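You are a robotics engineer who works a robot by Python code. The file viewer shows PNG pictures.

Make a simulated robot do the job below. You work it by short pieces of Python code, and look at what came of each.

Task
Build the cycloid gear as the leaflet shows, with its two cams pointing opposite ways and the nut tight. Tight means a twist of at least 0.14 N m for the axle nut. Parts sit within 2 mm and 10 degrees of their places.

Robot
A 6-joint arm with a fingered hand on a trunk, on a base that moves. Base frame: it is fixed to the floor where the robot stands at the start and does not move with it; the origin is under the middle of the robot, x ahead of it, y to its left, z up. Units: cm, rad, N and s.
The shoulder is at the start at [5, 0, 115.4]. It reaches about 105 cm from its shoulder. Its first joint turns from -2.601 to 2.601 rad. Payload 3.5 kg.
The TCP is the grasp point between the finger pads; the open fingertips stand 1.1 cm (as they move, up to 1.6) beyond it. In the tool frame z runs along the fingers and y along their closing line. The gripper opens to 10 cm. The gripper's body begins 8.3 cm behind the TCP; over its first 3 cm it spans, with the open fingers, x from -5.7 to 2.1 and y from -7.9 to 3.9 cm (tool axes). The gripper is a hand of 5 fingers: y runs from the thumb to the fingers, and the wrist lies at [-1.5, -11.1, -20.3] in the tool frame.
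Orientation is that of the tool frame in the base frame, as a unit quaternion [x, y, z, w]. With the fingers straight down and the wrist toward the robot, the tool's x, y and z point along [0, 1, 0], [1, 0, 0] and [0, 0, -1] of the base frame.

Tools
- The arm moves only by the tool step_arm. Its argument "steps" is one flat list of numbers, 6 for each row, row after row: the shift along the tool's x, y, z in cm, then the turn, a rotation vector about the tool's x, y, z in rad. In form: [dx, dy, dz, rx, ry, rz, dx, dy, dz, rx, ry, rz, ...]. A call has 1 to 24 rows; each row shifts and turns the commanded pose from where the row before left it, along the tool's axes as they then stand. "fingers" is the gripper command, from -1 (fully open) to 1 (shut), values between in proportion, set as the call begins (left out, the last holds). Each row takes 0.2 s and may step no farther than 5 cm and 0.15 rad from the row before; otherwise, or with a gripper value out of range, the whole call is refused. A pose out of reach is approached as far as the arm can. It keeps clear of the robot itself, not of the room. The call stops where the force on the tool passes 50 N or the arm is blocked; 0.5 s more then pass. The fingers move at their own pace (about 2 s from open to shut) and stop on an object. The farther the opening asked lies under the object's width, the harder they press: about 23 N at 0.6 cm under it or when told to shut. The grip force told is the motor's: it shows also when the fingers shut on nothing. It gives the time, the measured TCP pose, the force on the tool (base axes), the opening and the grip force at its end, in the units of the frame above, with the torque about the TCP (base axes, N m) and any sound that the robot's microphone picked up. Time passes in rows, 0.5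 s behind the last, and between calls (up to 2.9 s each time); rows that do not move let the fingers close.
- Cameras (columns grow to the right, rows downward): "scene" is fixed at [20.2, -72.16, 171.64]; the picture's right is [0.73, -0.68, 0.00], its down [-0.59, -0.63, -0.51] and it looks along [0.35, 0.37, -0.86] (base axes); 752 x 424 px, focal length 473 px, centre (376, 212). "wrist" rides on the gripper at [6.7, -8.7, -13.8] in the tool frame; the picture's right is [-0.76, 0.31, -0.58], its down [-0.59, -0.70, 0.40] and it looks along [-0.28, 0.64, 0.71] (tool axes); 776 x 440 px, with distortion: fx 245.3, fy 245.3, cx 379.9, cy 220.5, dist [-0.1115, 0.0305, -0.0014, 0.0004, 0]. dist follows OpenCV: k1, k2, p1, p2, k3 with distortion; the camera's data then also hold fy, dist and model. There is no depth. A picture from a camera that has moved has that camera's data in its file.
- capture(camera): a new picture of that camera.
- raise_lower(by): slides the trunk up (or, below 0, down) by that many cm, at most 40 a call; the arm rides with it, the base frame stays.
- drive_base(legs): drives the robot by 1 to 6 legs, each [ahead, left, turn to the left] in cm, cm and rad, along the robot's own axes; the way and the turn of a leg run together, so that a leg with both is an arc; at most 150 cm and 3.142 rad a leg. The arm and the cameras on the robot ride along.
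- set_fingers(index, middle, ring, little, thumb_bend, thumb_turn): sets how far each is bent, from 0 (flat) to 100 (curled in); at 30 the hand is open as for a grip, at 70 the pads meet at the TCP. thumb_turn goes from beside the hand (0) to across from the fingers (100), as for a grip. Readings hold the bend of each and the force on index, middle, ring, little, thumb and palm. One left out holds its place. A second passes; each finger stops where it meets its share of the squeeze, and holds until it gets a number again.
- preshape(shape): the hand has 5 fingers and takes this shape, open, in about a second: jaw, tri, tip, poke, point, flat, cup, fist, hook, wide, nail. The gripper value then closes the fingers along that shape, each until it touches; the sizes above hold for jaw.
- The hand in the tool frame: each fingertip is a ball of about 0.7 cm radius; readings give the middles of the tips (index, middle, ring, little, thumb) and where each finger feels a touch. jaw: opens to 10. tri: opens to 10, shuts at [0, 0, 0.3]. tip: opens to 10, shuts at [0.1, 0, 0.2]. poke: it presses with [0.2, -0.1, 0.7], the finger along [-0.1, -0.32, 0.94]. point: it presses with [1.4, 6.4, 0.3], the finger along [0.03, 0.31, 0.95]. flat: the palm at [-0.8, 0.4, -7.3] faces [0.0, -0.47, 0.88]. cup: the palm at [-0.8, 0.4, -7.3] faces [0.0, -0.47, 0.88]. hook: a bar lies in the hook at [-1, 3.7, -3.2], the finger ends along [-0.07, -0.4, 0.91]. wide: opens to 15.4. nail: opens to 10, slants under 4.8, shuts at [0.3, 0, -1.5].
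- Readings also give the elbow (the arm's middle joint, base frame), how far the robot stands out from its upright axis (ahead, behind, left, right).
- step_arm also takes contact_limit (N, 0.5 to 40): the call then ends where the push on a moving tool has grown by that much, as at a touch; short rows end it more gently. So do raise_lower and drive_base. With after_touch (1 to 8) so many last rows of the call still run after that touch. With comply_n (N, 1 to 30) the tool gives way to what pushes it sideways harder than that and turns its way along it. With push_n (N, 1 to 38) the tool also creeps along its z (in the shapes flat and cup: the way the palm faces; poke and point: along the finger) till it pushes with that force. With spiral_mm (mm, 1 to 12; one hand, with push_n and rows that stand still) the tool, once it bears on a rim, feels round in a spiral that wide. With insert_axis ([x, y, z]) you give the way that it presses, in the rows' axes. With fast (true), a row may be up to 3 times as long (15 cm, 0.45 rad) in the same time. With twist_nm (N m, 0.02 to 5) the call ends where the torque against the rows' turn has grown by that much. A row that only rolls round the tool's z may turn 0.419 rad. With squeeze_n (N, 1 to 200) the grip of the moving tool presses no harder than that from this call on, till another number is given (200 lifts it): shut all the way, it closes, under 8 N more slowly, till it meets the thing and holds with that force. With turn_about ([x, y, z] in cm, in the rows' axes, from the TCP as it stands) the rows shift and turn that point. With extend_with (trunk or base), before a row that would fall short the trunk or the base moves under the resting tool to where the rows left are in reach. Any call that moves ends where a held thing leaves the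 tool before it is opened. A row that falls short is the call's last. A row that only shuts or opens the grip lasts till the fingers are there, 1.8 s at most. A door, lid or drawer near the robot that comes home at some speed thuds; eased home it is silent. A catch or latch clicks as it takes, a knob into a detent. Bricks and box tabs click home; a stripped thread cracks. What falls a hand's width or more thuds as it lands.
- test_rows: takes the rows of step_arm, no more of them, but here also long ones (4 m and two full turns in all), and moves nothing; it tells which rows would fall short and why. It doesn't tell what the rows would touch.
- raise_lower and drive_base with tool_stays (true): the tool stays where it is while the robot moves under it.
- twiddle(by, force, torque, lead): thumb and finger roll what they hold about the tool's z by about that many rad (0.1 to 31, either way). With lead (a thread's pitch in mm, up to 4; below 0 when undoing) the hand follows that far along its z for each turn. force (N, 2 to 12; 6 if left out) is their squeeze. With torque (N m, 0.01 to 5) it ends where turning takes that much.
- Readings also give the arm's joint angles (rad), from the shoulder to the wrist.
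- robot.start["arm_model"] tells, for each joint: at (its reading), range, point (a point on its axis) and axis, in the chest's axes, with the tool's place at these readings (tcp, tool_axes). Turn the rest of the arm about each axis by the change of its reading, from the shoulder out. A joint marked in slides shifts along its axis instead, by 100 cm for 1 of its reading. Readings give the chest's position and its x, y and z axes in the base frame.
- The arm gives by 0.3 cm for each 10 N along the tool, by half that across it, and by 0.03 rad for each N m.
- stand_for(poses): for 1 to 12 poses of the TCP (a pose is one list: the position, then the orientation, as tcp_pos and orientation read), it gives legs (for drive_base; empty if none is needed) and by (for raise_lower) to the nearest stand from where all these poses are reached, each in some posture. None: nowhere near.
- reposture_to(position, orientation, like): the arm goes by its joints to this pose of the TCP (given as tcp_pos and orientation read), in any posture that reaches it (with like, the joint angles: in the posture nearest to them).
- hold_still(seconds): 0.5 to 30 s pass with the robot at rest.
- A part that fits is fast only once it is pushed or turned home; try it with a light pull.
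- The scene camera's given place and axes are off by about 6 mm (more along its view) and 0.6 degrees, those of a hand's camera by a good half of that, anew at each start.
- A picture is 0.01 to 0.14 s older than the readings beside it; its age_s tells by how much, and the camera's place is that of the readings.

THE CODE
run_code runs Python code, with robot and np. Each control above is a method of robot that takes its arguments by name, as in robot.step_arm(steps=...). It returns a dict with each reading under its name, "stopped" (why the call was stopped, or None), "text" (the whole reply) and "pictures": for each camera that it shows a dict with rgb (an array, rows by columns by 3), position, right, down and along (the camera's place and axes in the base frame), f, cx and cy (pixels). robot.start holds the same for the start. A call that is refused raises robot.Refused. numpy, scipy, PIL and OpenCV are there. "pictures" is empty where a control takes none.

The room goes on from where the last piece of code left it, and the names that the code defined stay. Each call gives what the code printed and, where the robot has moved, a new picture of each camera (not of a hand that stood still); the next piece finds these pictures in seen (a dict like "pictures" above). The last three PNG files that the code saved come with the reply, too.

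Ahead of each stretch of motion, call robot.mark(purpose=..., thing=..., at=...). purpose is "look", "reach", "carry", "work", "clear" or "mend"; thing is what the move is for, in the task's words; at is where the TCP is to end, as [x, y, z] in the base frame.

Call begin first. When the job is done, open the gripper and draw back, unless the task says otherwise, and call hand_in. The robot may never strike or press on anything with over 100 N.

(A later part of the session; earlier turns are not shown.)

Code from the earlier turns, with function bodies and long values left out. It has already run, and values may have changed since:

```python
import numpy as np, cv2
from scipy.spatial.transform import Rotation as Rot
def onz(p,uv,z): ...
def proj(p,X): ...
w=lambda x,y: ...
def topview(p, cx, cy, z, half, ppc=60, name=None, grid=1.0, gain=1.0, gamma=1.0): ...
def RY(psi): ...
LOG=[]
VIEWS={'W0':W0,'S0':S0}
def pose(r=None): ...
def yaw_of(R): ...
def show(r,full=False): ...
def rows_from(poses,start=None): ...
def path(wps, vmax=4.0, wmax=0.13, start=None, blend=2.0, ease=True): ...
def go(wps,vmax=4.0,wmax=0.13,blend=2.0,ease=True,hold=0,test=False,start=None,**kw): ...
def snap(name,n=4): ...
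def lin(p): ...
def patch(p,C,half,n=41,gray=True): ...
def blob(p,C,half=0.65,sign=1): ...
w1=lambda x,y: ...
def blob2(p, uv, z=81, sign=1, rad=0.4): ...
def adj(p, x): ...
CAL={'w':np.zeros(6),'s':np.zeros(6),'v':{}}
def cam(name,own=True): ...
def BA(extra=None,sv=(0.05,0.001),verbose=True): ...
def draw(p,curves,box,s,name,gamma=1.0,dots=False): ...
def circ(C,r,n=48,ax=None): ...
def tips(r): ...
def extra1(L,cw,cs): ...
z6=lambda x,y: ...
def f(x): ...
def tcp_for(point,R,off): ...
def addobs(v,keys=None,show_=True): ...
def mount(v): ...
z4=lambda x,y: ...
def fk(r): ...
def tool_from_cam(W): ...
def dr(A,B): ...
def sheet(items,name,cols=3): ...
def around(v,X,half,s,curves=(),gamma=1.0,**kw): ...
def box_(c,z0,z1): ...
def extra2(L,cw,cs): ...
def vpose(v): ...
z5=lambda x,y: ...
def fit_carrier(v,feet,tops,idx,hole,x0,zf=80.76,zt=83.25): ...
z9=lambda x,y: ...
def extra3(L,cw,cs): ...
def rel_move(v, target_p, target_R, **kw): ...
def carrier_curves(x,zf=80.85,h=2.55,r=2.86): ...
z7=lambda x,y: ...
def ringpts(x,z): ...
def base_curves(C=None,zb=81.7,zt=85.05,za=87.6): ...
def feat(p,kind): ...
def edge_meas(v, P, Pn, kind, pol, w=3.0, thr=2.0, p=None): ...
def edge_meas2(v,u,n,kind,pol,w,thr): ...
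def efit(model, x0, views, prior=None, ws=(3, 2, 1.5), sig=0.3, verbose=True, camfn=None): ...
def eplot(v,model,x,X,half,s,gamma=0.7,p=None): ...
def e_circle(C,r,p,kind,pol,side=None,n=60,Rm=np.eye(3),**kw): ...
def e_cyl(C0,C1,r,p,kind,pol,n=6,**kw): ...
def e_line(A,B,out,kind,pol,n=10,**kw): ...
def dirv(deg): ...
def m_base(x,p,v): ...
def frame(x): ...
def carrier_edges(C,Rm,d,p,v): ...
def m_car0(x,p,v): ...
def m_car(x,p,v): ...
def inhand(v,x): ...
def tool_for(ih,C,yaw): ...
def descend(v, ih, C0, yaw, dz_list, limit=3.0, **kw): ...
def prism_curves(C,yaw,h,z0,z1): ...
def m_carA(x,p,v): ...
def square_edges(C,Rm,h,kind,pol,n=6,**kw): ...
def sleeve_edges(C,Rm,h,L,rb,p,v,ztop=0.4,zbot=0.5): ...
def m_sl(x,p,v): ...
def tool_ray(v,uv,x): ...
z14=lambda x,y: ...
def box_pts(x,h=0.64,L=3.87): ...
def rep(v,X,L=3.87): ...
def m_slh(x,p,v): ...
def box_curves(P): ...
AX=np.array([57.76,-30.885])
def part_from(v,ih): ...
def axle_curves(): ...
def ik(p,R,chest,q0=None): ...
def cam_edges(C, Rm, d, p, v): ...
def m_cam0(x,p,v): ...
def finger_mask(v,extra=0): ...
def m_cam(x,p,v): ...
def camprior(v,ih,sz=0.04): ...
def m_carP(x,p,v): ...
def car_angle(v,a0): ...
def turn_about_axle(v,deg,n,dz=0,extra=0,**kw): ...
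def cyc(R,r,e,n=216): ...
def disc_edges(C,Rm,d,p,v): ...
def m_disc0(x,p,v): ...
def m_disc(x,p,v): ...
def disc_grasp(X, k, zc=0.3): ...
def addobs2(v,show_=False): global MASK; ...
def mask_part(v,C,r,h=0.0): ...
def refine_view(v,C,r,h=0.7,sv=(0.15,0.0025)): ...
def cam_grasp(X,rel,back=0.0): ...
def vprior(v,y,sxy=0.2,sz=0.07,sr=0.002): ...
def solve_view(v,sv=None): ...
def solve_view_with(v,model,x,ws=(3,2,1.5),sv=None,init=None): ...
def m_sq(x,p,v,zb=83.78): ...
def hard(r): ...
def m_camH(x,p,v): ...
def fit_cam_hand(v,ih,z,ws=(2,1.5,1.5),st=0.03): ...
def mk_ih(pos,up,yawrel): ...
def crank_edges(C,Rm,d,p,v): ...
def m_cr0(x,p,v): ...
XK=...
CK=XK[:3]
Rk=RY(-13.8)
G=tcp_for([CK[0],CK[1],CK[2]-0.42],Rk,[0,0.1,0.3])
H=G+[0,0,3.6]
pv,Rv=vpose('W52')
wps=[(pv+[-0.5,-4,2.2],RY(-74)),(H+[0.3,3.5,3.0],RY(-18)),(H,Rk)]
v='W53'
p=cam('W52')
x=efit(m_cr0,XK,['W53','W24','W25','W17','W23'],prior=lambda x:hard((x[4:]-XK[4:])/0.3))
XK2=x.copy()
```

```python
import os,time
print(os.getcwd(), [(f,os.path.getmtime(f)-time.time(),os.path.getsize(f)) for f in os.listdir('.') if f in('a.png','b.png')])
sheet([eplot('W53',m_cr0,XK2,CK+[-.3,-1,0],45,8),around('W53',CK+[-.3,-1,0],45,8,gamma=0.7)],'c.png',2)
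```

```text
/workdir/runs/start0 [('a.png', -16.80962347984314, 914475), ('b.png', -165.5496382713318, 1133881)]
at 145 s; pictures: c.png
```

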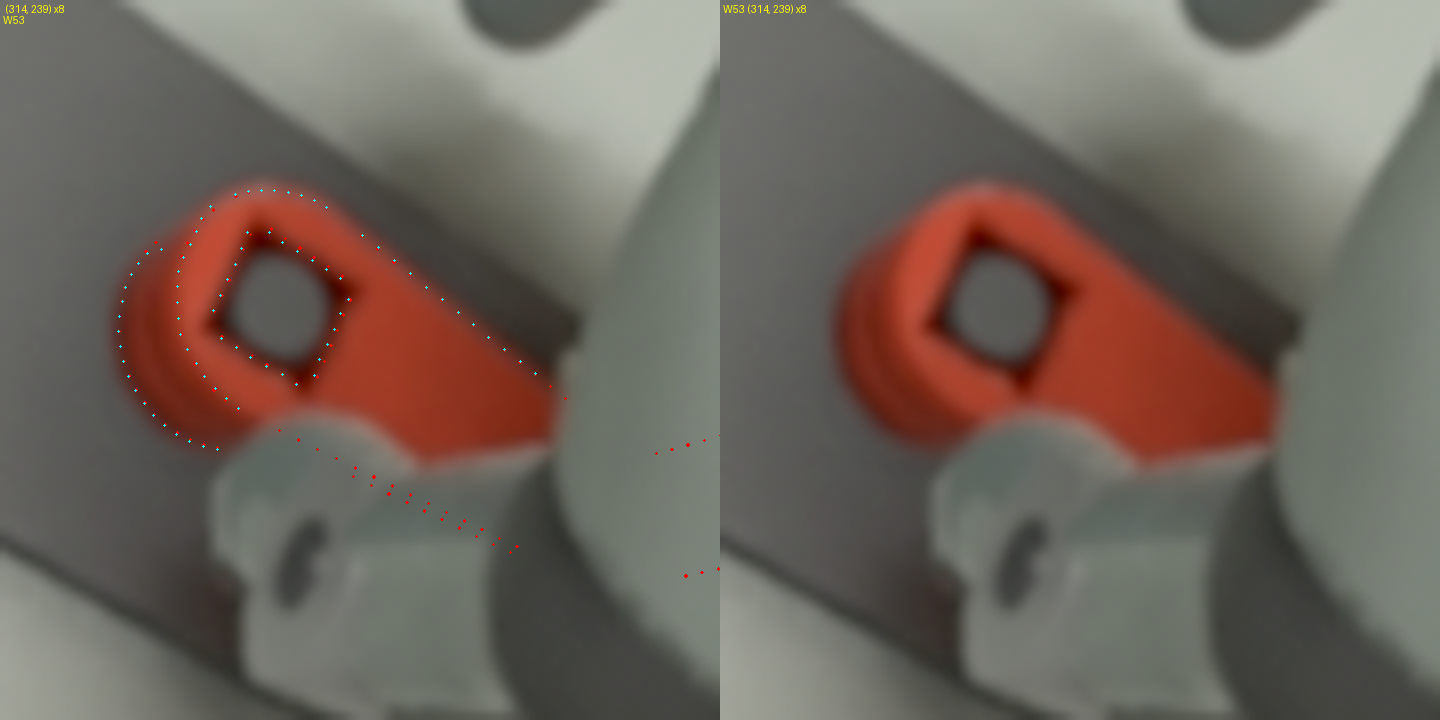

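```python
for r in LOG:
    if r.get('shape')=='tip' and r['opening']<4.5:
        ft=np.array(r['fingertips']); print(r['time_s'],r['opening'],r['finger_force'],ft[0],ft[4],'mid y %.2f'%((ft[0,1]+ft[4,1])/2),r['touch'][0],r['touch'][4],ft[3])
```

```text
Traceback (most recent call last):
  File "code86", line 3, in <module>
    ft=np.array(r['fingertips']); print(r['time_s'],r['opening'],r['finger_force'],ft[0],ft[4],'mid y %.2f'%((ft[0,1]+ft[4,1])/2),r['touch'][0],r['touch'][4],ft[3])
                                                                                                                                  ~^^^^^^^^^
KeyError: 'touch'
at 145 s; pictures: none, as the robot has not moved
```

```python
for r in LOG:
    if r.get('shape')=='tip' and r['opening']<4.5:
        ft=np.array(r['fingertips']); t=r.get('touch',[None]*5); print(r['time_s'],r['opening'],r['finger_force'],ft[0],ft[4],'mid y %.2f'%((ft[0,1]+ft[4,1])/2),t[0],t[4],ft[3])
```

```text
41.3 2.5 0.0 [0.01 2.22 0.42] [ 0.02 -2.27  0.3 ] mid y -0.02 None None [-3.36 -1.58 -4.86]
42.8 2.5 0.1 [0.01 2.22 0.42] [ 0.02 -2.27  0.3 ] mid y -0.02 None None [-3.36 -1.58 -4.86]
45.4 1.07 11.5 [0.2  1.4  0.34] [ 0.04 -0.86  0.19] mid y 0.27 [0.15, 0.86, 0.29] [0.15, -0.4, 0.19] [-3.26 -1.68 -6.23]
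47.8 1.06 12.4 [0.2  1.4  0.34] [ 0.2  -0.92  0.19] mid y 0.24 [0.21, 0.93, 0.33] [0.19, -0.41, 0.21] [-3.23 -1.72 -6.3 ]
49.8 1.06 12.1 [0.2  1.4  0.34] [ 0.2  -0.92  0.19] mid y 0.24 [0.15, 0.94, 0.34] [0.18, -0.41, 0.13] [-3.23 -1.72 -6.3 ]
54.7 1.11 12.1 [0.2  1.4  0.34] [ 0.2  -0.92  0.19] mid y 0.24 [0.24, 0.94, 0.29] [0.17, -0.34, 0.22] [-3.23 -1.72 -6.3 ]
57.7 4.44 0.0 [0.05 2.86 0.37] [ 0.06 -3.06  0.27] mid y -0.10 None None [-3.34 -1.63 -4.84]
60.0 4.44 0.0 [0.05 2.86 0.37] [ 0.06 -3.06  0.27] mid y -0.10 None None [-3.34 -1.63 -4.84]
62.3 4.44 0.1 [0.05 2.86 0.37] [ 0.06 -3.06  0.27] mid y -0.10 None None [-3.34 -1.63 -4.84]
64.4 4.45 0.1 [0.05 2.86 0.37] [ 0.06 -3.06  0.27] mid y -0.10 None [0.46, -3.31, 1.19] [-3.34 -1.63 -4.84]
66.0 2.31 9.9 [0.03 1.69 0.38] [-0.03 -2.19  0.17] mid y -0.25 [-0.04, 1.3, 0.26] [-0.07, -1.59, 0.32] [-3.13 -1.79 -5.99]
70.8 2.31 10.2 [0.03 1.69 0.38] [-0.03 -2.19  0.17] mid y -0.25 [0.03, 1.31, 0.43] [-0.09, -1.62, 0.27] [-3.2  -1.76 -6.29]
73.4 2.82 10.5 [-0.03  1.99  0.44] [ 0.24 -2.04  0.25] mid y -0.03 [-0.1, 1.5, 0.28] [0.04, -1.43, 0.24] [-3.2  -1.76 -6.29]
77.2 2.69 9.8 [-0.03  1.99  0.44] [ 0.18 -2.06  0.19] mid y -0.04 [-0.1, 1.47, 0.36] [0.0, -1.36, 0.22] [-3.2  -1.76 -6.29]
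78.8 2.31 9.9 [0.04 1.75 0.45] [ 0.18 -2.    0.23] mid y -0.12 [-0.08, 1.4, 0.4] [-0.1, -1.58, 0.24] [-3.2  -1.76 -6.29]
80.7 2.3 10.1 [0.04 1.75 0.45] [-0.07 -1.98  0.3 ] mid y -0.11 [-0.07, 1.35, 0.47] [-0.11, -1.56, 0.32] [-3.2  -1.76 -6.29]
83.4 3.44 0.1 [-0.01  2.43  0.45] [ 0.03 -2.42  0.3 ] mid y 0.01 None None [-3.24 -1.6  -4.98]
109.6 2.27 9.9 [0.05 1.76 0.4 ] [ 0.04 -2.17  0.28] mid y -0.20 [0.0, 1.29, 0.29] [0.04, -1.62, 0.25] [-3.16 -1.85 -6.11]
114.8 2.27 9.8 [-0.05  1.76  0.28] [ 0.09 -2.21  0.27] mid y -0.22 [-0.01, 1.28, 0.25] [0.11, -1.72, 0.24] [-3.26 -1.67 -6.21]
119.3 2.27 10.1 [-0.05  1.76  0.28] [ 0.09 -2.21  0.27] mid y -0.22 [0.06, 1.2, 0.28] [0.06, -1.69, 0.24] [-3.26 -1.67 -6.21]
122.1 3.34 0.0 [0.04 2.45 0.37] [-0.02 -2.5   0.35] mid y -0.02 None None [-3.36 -1.64 -4.92]
145.3 4.01 0.1 [0.   2.8  0.41] [ 0.01 -3.03  0.32] mid y -0.11 None None [-3.3  -1.63 -4.74]
at 145 s; pictures: none, as the robot has not moved
```

```python
CK=XK2[:3].copy()
Rk=RY(-13.6)@Rot.from_euler('y',-7,degrees=True).as_matrix(); print(Rk[:,0])
G=tcp_for([CK[0],CK[1],CK[2]-0.40],Rk,[0,-0.18,0.33]); print(G)
pv,Rv=vpose('W53')
r=go([(G+[0,0,1.6],Rk),(G,Rk)],start=(pv,Rv),vmax=1.0,wmax=0.06,blend=0.6,contact_limit=3)
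snap('54'); v='W54'; finger_mask(v); addobs2(v); solve_view(v); print(vpose(v))
solve_view_with(v,m_cr0,XK2); pv,Rv=vpose(v); print(pv, 'hub in tool',Rv.T@(CK-pv)); print(LOG[-1]['fingertips'],LOG[-1].get('touch'))
sheet([eplot(v,m_cr0,XK2,CK,60,7),around('S54',CK,42,10,gamma=0.7)],'d.png',2)
```

```text
[ 0.2333894   0.96471615 -0.12186934]
[ 55.24614902 -59.00679223  82.18377804]
t 147.4 tcp [ 55.33 -59.1   82.09] yaw -13.10 z-axis [-0.0272 -0.1134 -0.9932] F [0.8, -0.2, 1.0] M [0.03, 0.01, -0.01] open 4.01 grip 0.0 ff [0.1, 0.0, 0.0, 0.0, 0.1, 0.1] STOP: None
    joints allow a turn about the tool's z of [3.142, -2.793]
W54 ['cFL', 'cBL'] world shift [ 0.02 -0.03 -0.01] max res 0.03
(array([ 55.35773823, -59.16703847,  82.07489548]), array([[ 0.22649146,  0.97365692, -0.02634031],
       [ 0.96693236, -0.22801761, -0.11423565],
       [-0.11723238,  0.0004041 , -0.99310443]]))
W54 world shift [-0.02 -0.03  0.11]
[ 55.32368656 -59.16687403  82.19998206] hub in tool [ 0.09238878 -0.29211878 -0.0677111 ]
[[0.0, 2.8, 0.41], [-0.93, -1.19, -3.27], [-2.41, -1.71, -4.07], [-3.3, -1.63, -4.74], [0.01, -3.03, 0.32]] None
at 147 s; pictures: scene, wrist, d.png
```

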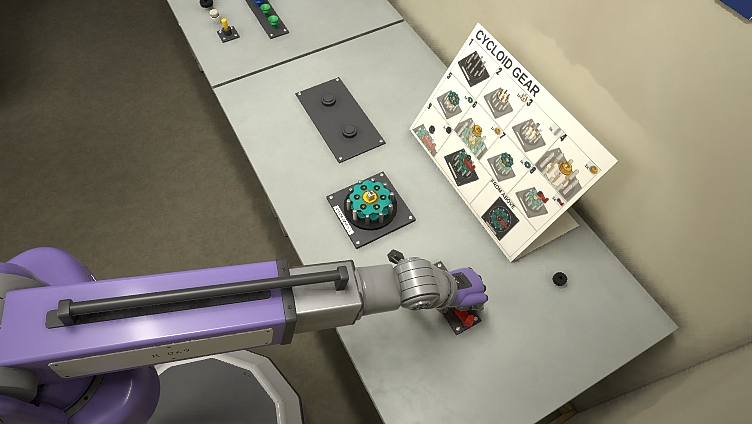

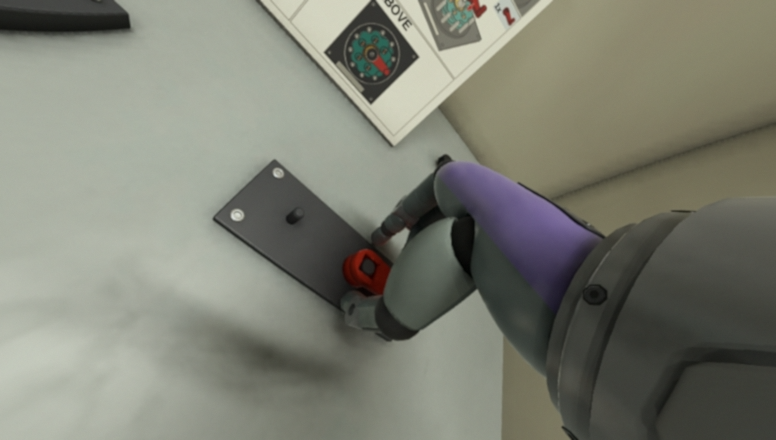

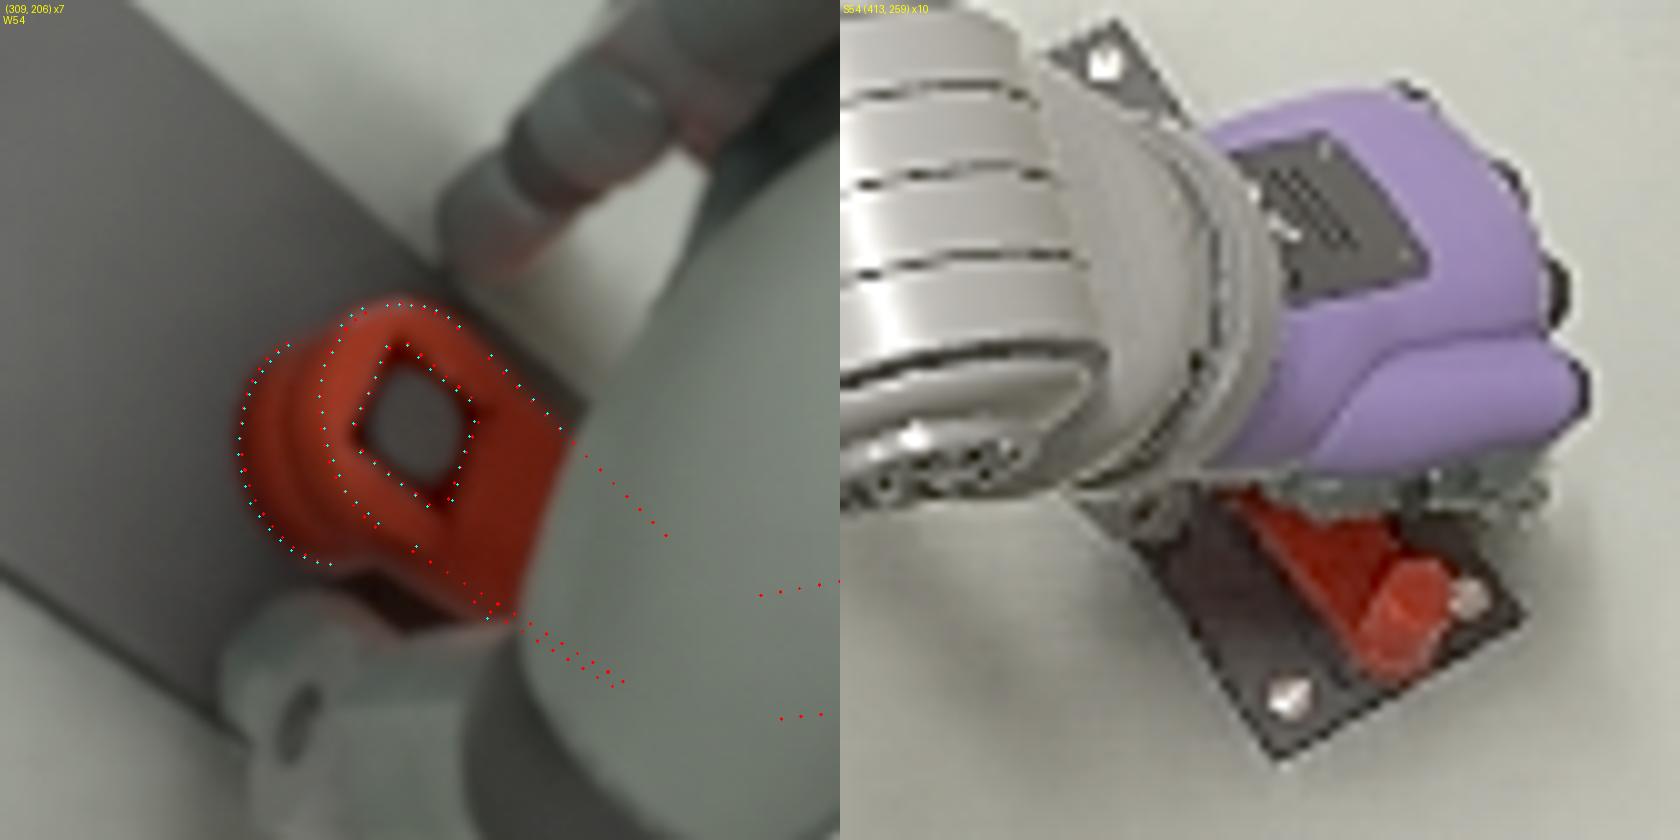

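```python
r=show(robot.step_arm(steps=[0.06,-0.08,0,0,0,0]+[0]*30,fingers=0.75,squeeze_n=12),True)
snap('55'); v='W55'; finger_mask(v); addobs2(v); solve_view(v); print(vpose(v))
def m_cr(x,p,v): return crank_edges(*frame(x[:6]),XK2[4:12],p,v)
x=efit(m_cr,np.r_[XK2[:4],0,0],[v],prior=lambda x:hard(np.r_[(x[2]-XK2[2])/0.1,x[4:6]/0.03]))
print(inhand(v,x))
sheet([eplot(v,m_cr,x,CK,60,7),around('S55',CK,42,10,gamma=0.7)],'e.png',2)
```

```text
time_s: 149.0
tcp_pos: [55.29, -59.09, 82.31]
orientation: [0.782, 0.621, -0.046, 0.036]
wrist_force: [-0.2, -1.6, 0.3]
mean force: [-0.12, -0.2, 0.09]
moment: [0.0, -0.03, 0.0]
opening: 2.31
finger_force: 11.9
shape: tip
bend: [63.0, 97.0, 98.0, 100.0, 61.0, 100.0]
finger forces: [11.1, 0.0, 0.1, 0.0, 11.4, 0.1]
fingertips: [[0.1, 1.49, 0.24], [-0.76, -1.53, -4.12], [-2.33, -1.94, -4.9], [-3.01, -1.82, -5.74], [-0.04, -1.96, 0.28]]
touch: [[0.09, 1.08, 0.31], -, -, -, [0.01, -1.39, 0.3]]
joint angles: [0.496, 1.337, 0.0, 0.075, 0.108, -0.688, -0.367]
elbow: [36.06, -50.94, 104.91]
joints allow a turn about the tool's z of: [3.142, -2.793]
trunk travel left (down, up): [-64.9, 6.1]
robot x, y, heading: [-8.01, -30.04, -0.0]
stands out: [67.6, 33.3, 31.0, 34.7]
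chest position: [-7.85, -30.01, 115.37]
chest axes: [[1.0, 0.0, -0.0005], [0.0, 1.0, 0.0001], [0.0005, -0.0001, 1.0]]
W55 ['cFL', 'cBL'] world shift [ 0.09  0.17 -0.05] max res 0.14
(array([ 55.18290909, -59.13394642,  82.19459973]), array([[ 0.22566645,  0.97388508, -0.02495003],
       [ 0.96702712, -0.22703347, -0.11538788],
       [-0.11803903,  0.00191181, -0.99300712]]))
x [ 55.003 -58.88   82.338 -98.025   0.001   0.064] 
sd [0.035 0.046 0.068 1.081 0.012 0.016] n 350 med px 0.02
(array([ 0.18828125, -0.23222939, -0.16762234]), array([[-0.9899738 ,  0.09546394, -0.1041082 ],
       [ 0.08912328,  0.99396526,  0.06395389],
       [ 0.10958522,  0.05403421, -0.99250762]]))
at 149 s; pictures: scene, wrist, e.png
```

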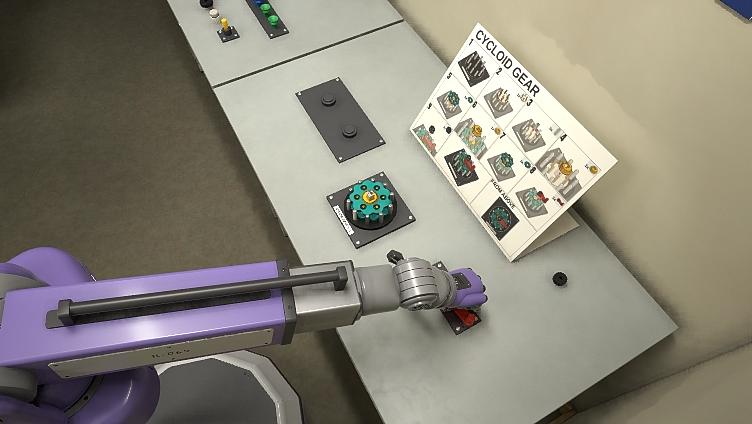

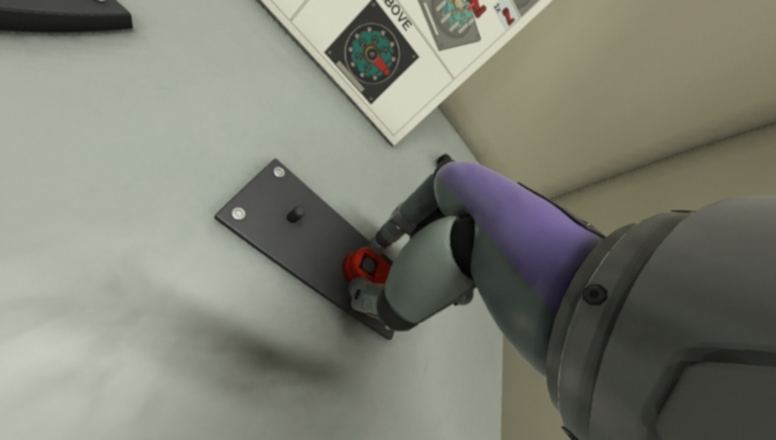

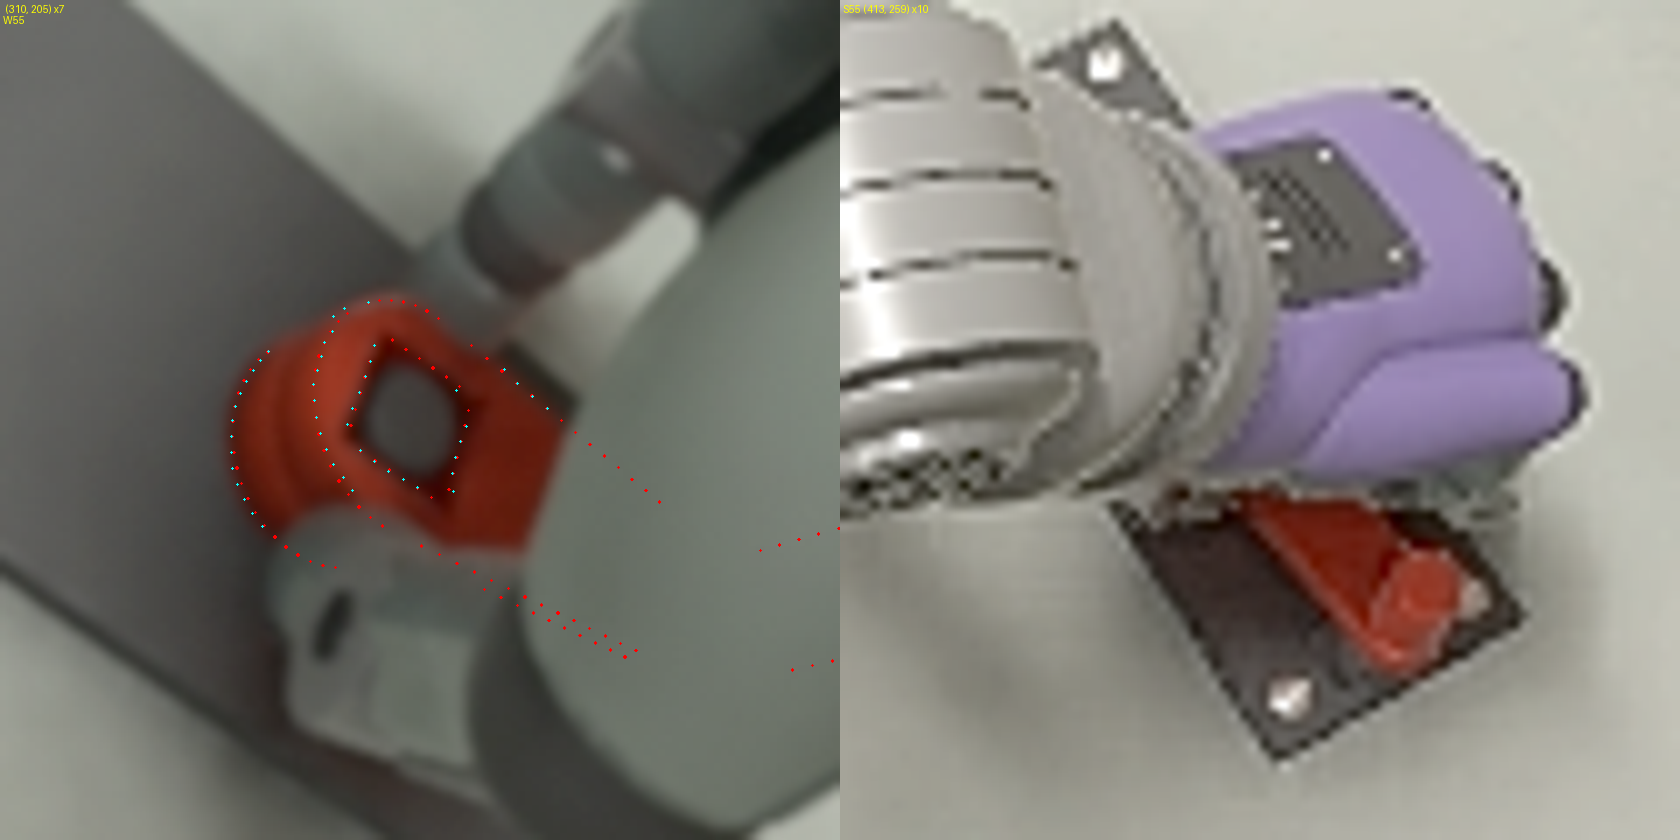

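```python
IHK=inhand('W55',np.r_[x[:3],-99.5,0.0,0.02])
pv,Rv=vpose('W55')
pt,Rt=tool_for(IHK,[AX[0],AX[1],89.9],-104.5); print(pt,yaw_of(Rt),Rt[:,2])
robot.mark(purpose='carry',thing='crank',at=[float(pt[0]),float(pt[1]),86.5])
ps=[(pv+[0,0,z],Rv) for z in (0.2,0.6,1.1,1.6,2.1)]
r=show(robot.step_arm(steps=rows_from(ps,(pv,Rv)),contact_limit=4))
if r['stopped'] is None and r['finger_force']>8:
    p1=pv+[0,0,2.1]
    r=go([(p1+[0,0,2.0],Rv),(np.r_[p1[:2]+0.45*(pt[:2]-p1[:2]),90.8],Rt),(pt+[0,-2,0.9],Rt),(pt,Rt)],start=(p1,Rv),vmax=3.2,blend=1.5)
snap('56'); v='W56'; finger_mask(v); addobs2(v); solve_view(v); print(vpose(v))
x0=part_from(v,IHK); print(x0)
sheet([eplot(v,m_cr,x0,x0[:3]-[0,0,1],70,6),around('S56',x0[:3],42,10,gamma=0.7)],'f.png',2)
```

```text
[ 57.91948988 -31.15406283  89.75983673] -18.125538232095128 [-0.01512359 -0.1145055  -0.99330749]
t 150.6 tcp [ 55.27 -59.12  84.43] yaw -13.10 z-axis [-0.0272 -0.1134 -0.9932] F [-0.1, 0.3, 0.2] M [0.0, -0.03, -0.03] open 2.33 grip 12.3 ff [11.0, 0.0, 0.0, 0.0, 11.0, 0.0] STOP: None
    touch [[0.08, 1.11, 0.28], None, None, None, [0.15, -1.51, 0.34]]
    joints allow a turn about the tool's z of [2.793, -2.618]
t 154.1 tcp [ 58.26 -31.29  89.84] yaw -18.44 z-axis [-0.0175 -0.1159 -0.9931] F [0.7, -0.1, -1.2] M [0.0, -0.01, 0.01] open 2.35 grip 12.2 ff [11.5, 0.0, 0.1, 0.1, 11.5, 0.0] STOP: None
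    touch [[0.13, 1.23, 0.3], None, None, None, [0.21, -1.3, 0.2]]
    joints allow a turn about the tool's z of [1.92, -2.618]
W56 ['bFL', 'bFR', 'bBL', 'dFR', 'dBR', 'cFL'] world shift [-0.14 -0.06  0.  ] max res 0.22
(array([ 58.07835677, -31.30106941,  89.74234116]), array([[ 0.3164744 ,  0.94843998, -0.01748009],
       [ 0.94200161, -0.31638917, -0.11194133],
       [-0.11170014,  0.01896029, -0.99356106]]))
[  57.92061737  -31.03146944   89.88345001 -104.82062122    0.00249417    0.00172758]
at 154 s; pictures: scene, wrist, f.png
```

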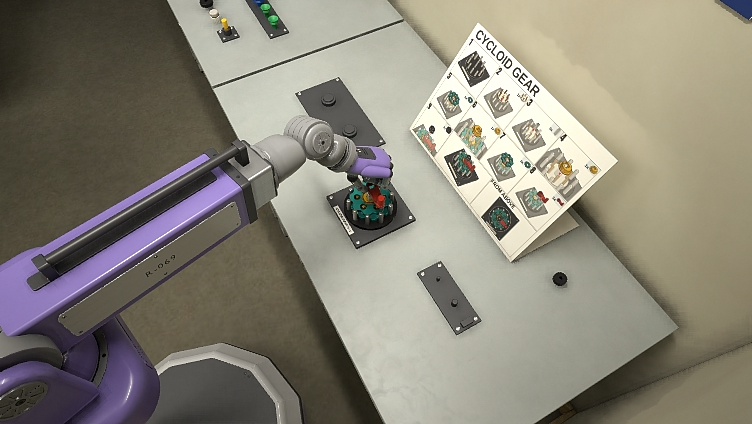

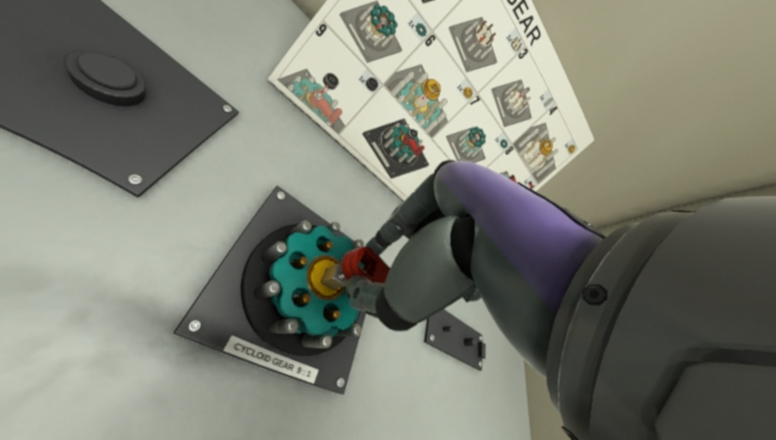

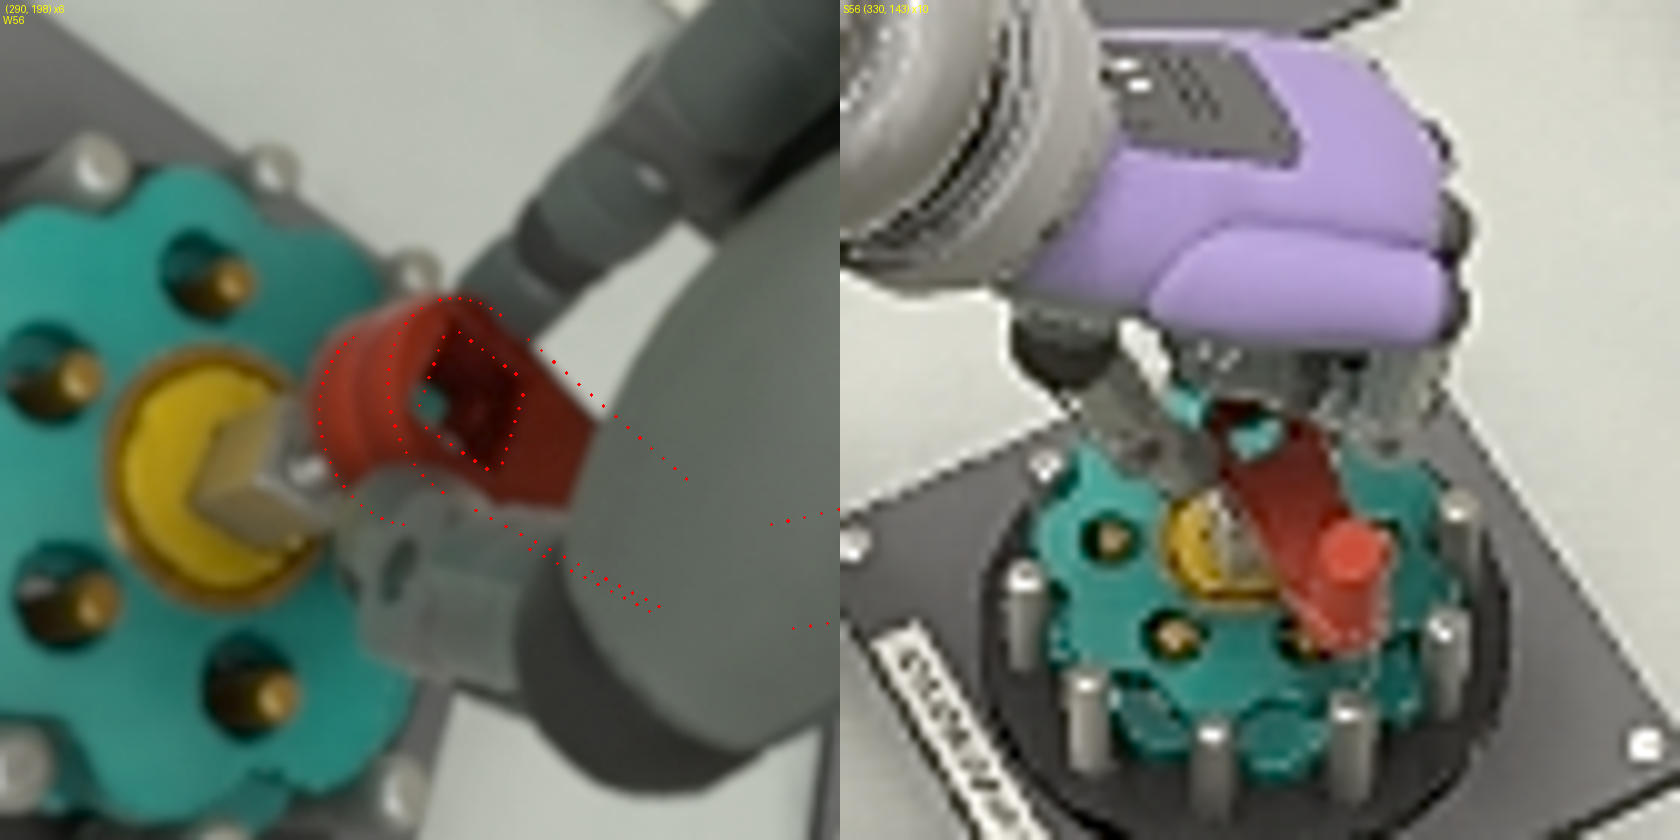

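```python
v='W56'
refine_view(v,np.array([AX[0],AX[1],83.]),9) if False else None
S=cam('S56'); u0=np.array([330,143])
ktop=u0+np.array([1352-840,550])/10; kbase=u0+np.array([1345-840,612])/10; hub=u0+np.array([1256-840,432])/10
def kn(x):
    C,Rm=frame(x); return C+Rm@[4.8,0,2.3]
print('pred knob top',proj(S,kn(x0)),'seen',ktop,'hub',proj(S,x0[:3]),hub)
for t in (0,.1,.2,.3,.4):
    Rm=frame(x0)[1]; ax=Rm[:,1]*t
    xx=x0.copy(); xx[4:6]=ax[:2]; print(t,proj(S,kn(xx)).round(1),kn(xx).round(2))
sheet([around('W56',x0[:3]-[0,0,.6],32,22,gamma=0.5),around('S56',x0[:3]+[0,-2,0],22,32,gamma=0.6)],'g.png',2)
```

```text
pred knob top [382.55259481 196.61772407] seen [381.2 198. ] hub [371.55834988 185.45980098] [371.6 186.2]
0 [382.5 196.6] [ 56.69 -35.67  92.18]
0.1 [382.9 198.7] [ 56.64 -35.87  91.69]
0.2 [383.3 200.6] [ 56.6  -36.02  91.18]
0.3 [383.4 202.4] [ 56.57 -36.12  90.66]
0.4 [383.5 203.9] [ 56.56 -36.17  90.13]
at 154 s; pictures: none, as the robot has not moved
```

```python
sheet([around('W56',x0[:3]-[0,0,.6],32,13,gamma=0.5),around('S56',x0[:3]+[0,-2,0],22,19,gamma=0.6)],'g.png',2)
```

```text
at 154 s; pictures: g.png
```

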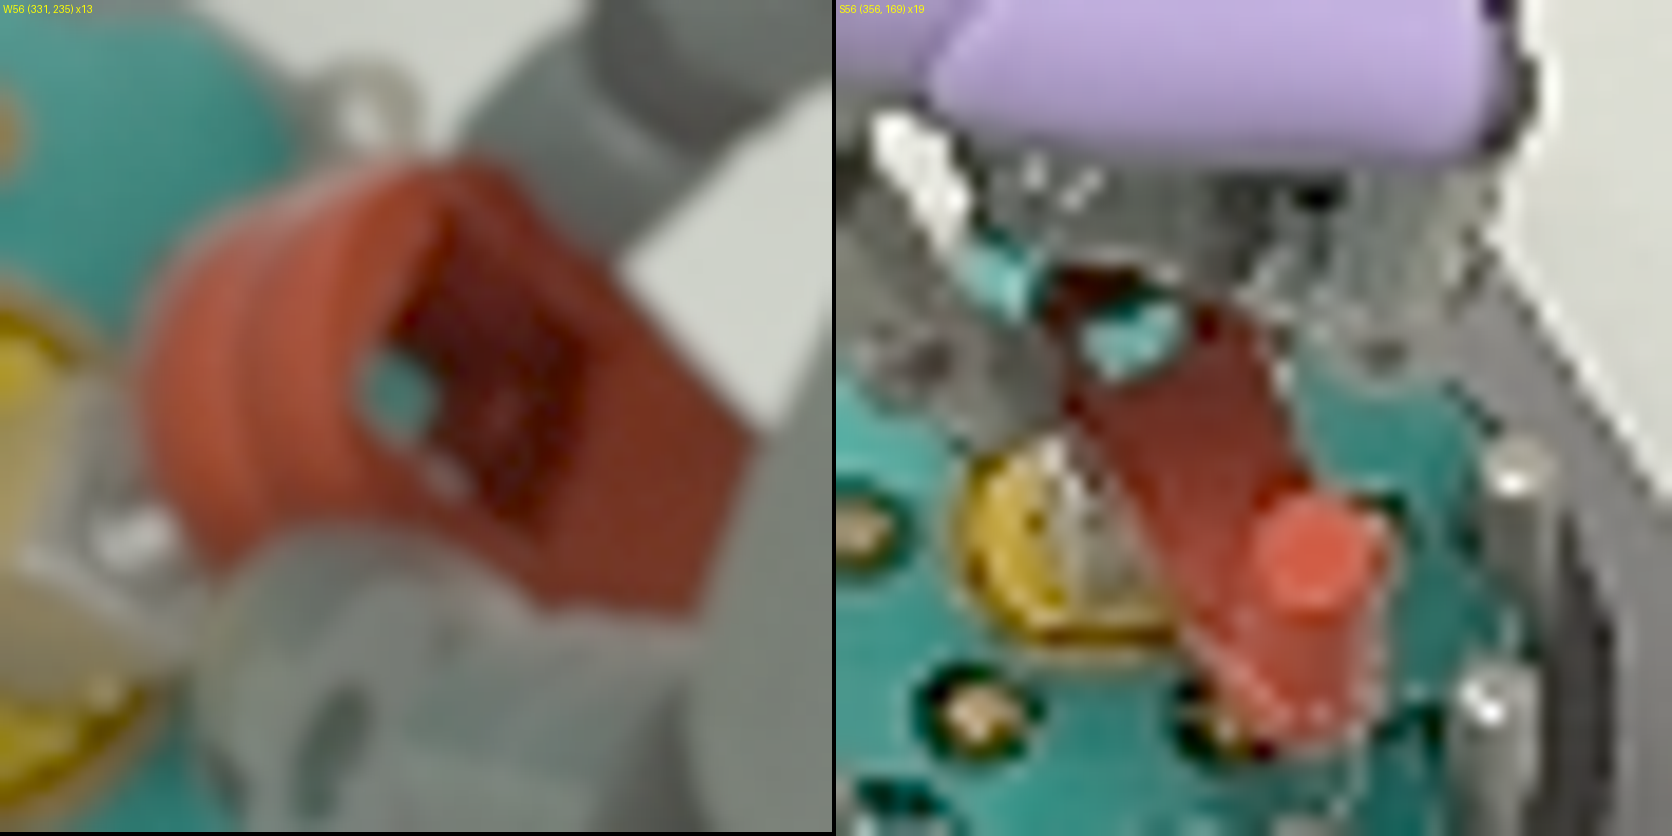

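```python
def crank_edges2(C,Rm,d,p,v):
    r1,r2,L,H,hh,rk,hk,ta=d; up=Rm[:,2]; E=[]
    al=np.arcsin((r1-r2)/L); n=72; a=np.arange(n)*360/n
    back=(a>88)&(a<272)
    if v[0]=='W':
        E.append(e_circle(C,r1,p,'red',-1,'far',n=n,Rm=Rm,thr=5,keep=back))
        E.append(e_circle(C-H*up,r1,p,'red',-1,'near',n=n,Rm=Rm,thr=5,keep=(a>60)&(a<300)))
        E.append(e_cyl(C-(H-.15)*up,C-0.15*up,r1,p,'red',-1,n=8,thr=5))
        E+=square_edges(C,Rm,hh,'red',1,n=7,thr=3)
    for sg in(1,-1):
        nn=np.array([np.sin(al),sg*np.cos(al),0]); A=C+Rm@(r1*nn); B=C+Rm@([L,0,0]+r2*nn); B=A+0.8*(B-A)
        vw0=Rm.T@(VIEWS[v]['position']-C); near=vw0[1]*sg>1.0
        if not near: E.append(e_line(A,B,Rm@nn,'red',-1,n=24,thr=6))
        elif v[0]=='S': E.append(e_line(A+0.3*(B-A)-0.6*up,B-0.6*up,Rm@nn,'red',-1,n=10,thr=6,w=.5))
    if v[0]=='S':
        K=C+Rm@[L,0,0]; E.append(e_circle(K+hk*up,rk,p,'red',-1,'all' if False else 'far',n=24,Rm=Rm,thr=4)); E.append(e_cyl(K+0.3*up,K+(hk-0.3)*up,rk,p,'red',-1,n=6,thr=4))
    return E
d0=XK2[4:12].copy()
def m_a(x,p,v): 
    d=d0.copy(); d[0]=x[4]; d[3]=x[5]; d[4]=x[6]; return crank_edges2(*frame(list(x[:4])+[0,0]),d,p,v)
xa=efit(m_a,np.r_[XK2[:4],1.23,1.4,.66],['W53','W54'],prior=lambda x:hard((x[:3]-XK2[:3])/0.05))
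d0[0]=xa[4]; d0[3]=xa[5]; d0[4]=xa[6]
def m_cr(x,p,v): return crank_edges2(*frame(x[:6]),d0,p,v)
x55=efit(m_cr,np.r_[xa[:4],0,0],['W55'],prior=lambda x:hard(np.r_[(x[2]-xa[2])/0.1])); i1=eplot('W55',m_cr,x55,x55[:3]-[0,0,.6],32,13,gamma=.5)
x56=efit(m_cr,x0,['W56'],prior=lambda x:hard(np.r_[(x[2]-x0[2])/0.1])); i2=eplot('W56',m_cr,x56,x0[:3]-[0,0,.6],32,13,gamma=.5)
print(inhand('W55',x55)); print(inhand('W56',x56)); print(proj(S,kn(x56)),ktop)
sheet([i1,i2],'g.png',2)
```

```text
x [  55.04   -58.997   82.25  -102.556    1.248    1.303    0.652] 
sd [0.012 0.017 0.027 0.249 0.007 0.021 0.005] n 485 med px 0.01
x [ 54.914 -58.782  82.463 -99.474  -0.035   0.083] 
sd [0.027 0.035 0.053 0.865 0.011 0.014] n 162 med px 0.06
x [  57.91   -30.879   89.951 -112.009    0.061   -0.033] 
sd [0.027 0.04  0.059 0.882 0.01  0.012] n 164 med px 0.02
(array([ 0.24776022, -0.34123436, -0.30061022]), array([[-0.99536951,  0.07039073, -0.06545755],
       [ 0.06546611,  0.99506543,  0.07455849],
       [ 0.07038277,  0.069928  , -0.995066  ]]))
(array([ 0.32078721, -0.28885026, -0.25163273]), array([[-0.98192898, -0.06069394, -0.17925325],
       [-0.06300183,  0.9979874 ,  0.00720505],
       [ 0.17845519,  0.01836813, -0.98377658]]))
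[379.39816677 198.47661226] [381.2 198. ]
at 154 s; pictures: g.png
```

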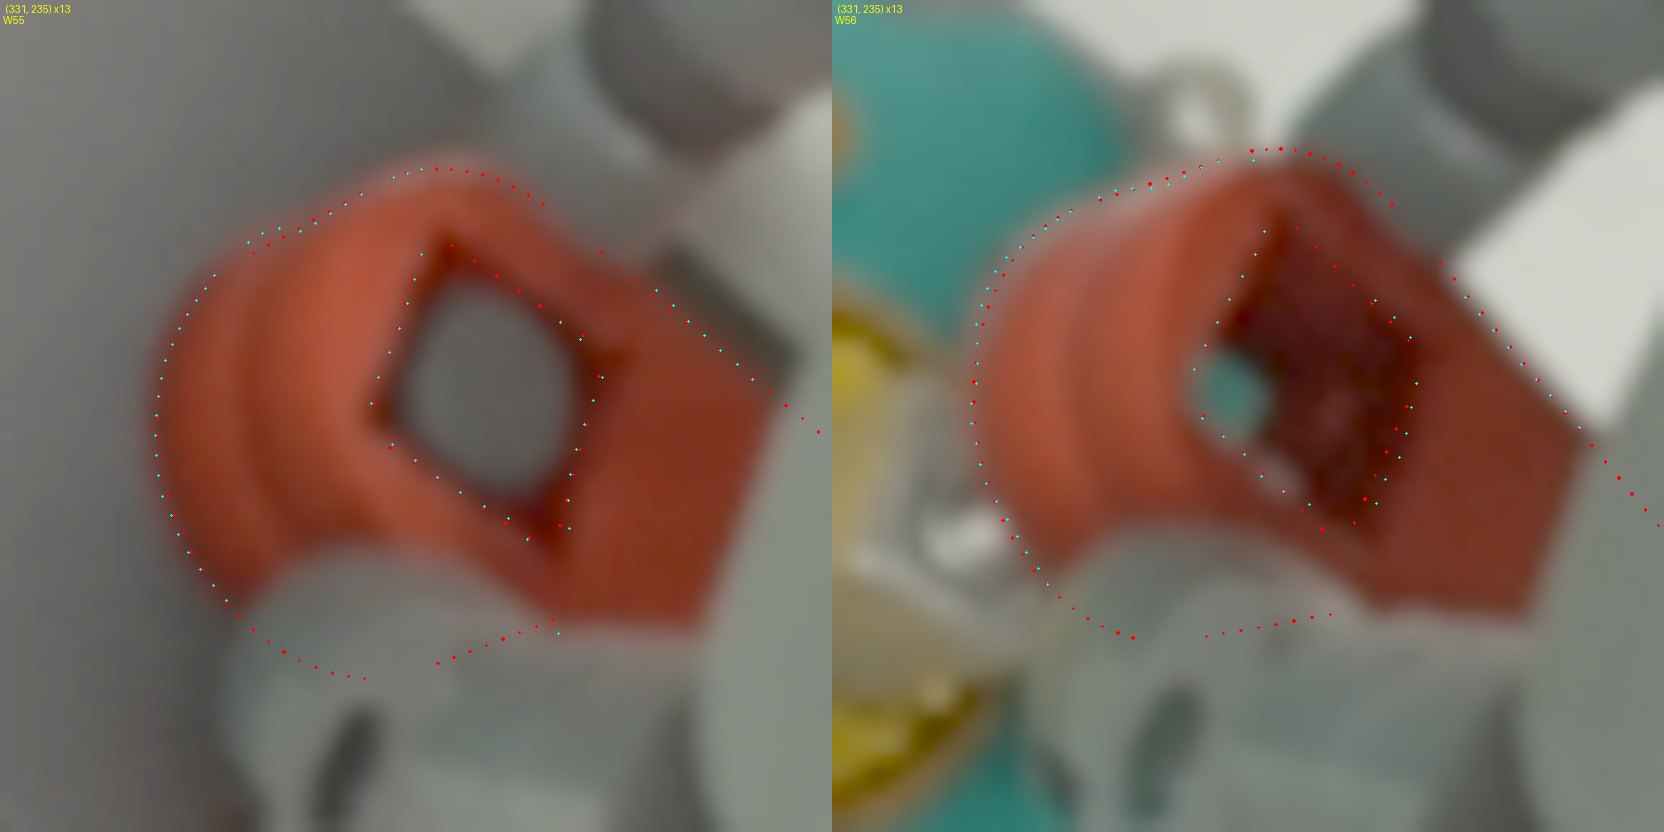

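```python
print(cam('S56')['position'], CAL.keys())
xs=efit(m_cr,np.r_[xa[:4],0,0],['S52','S50'],prior=lambda x:hard(np.r_[(x[2]-xa[2])/0.03]))
j1=eplot('S52',m_cr,xs,xs[:3]+[0,-2,0],22,19,gamma=.6)
xj=efit(m_cr,(x56+x0)/2,['W56','S56'],prior=lambda x:hard(np.r_[(x[2]-x0[2])/0.1]))
j2=eplot('S56',m_cr,xj,x0[:3]+[0,-2,0],22,19,gamma=.6); j3=eplot('W56',m_cr,xj,x0[:3]-[0,0,.6],32,13,gamma=.5)
xq=efit(m_cr,xj,['S56'],prior=lambda x:hard(np.r_[(x[:3]-xj[:3])/0.05]))
j4=eplot('S56',m_cr,xq,x0[:3]+[0,-2,0],22,19,gamma=.6)
sheet([j1,j2,j3,j4],'g.png',2)
```

```text
[ 20.3621008  -72.55007419 171.96769727] dict_keys(['w', 's', 'v'])
x [  55.177  -58.708   82.249 -101.827    0.097   -0.045] 
sd [0.028 0.036 0.03  0.65  0.02  0.015] n 204 med px 0.00
x [  58.002  -30.973   89.789 -108.322    0.065    0.004] 
sd [0.018 0.022 0.036 0.44  0.008 0.011] n 214 med px 0.03
x [  58.01   -30.978   89.789 -107.766    0.039   -0.024] 
sd [0.035 0.047 0.049 0.764 0.015 0.024] n 353 med px 0.00
at 154 s; pictures: g.png
```

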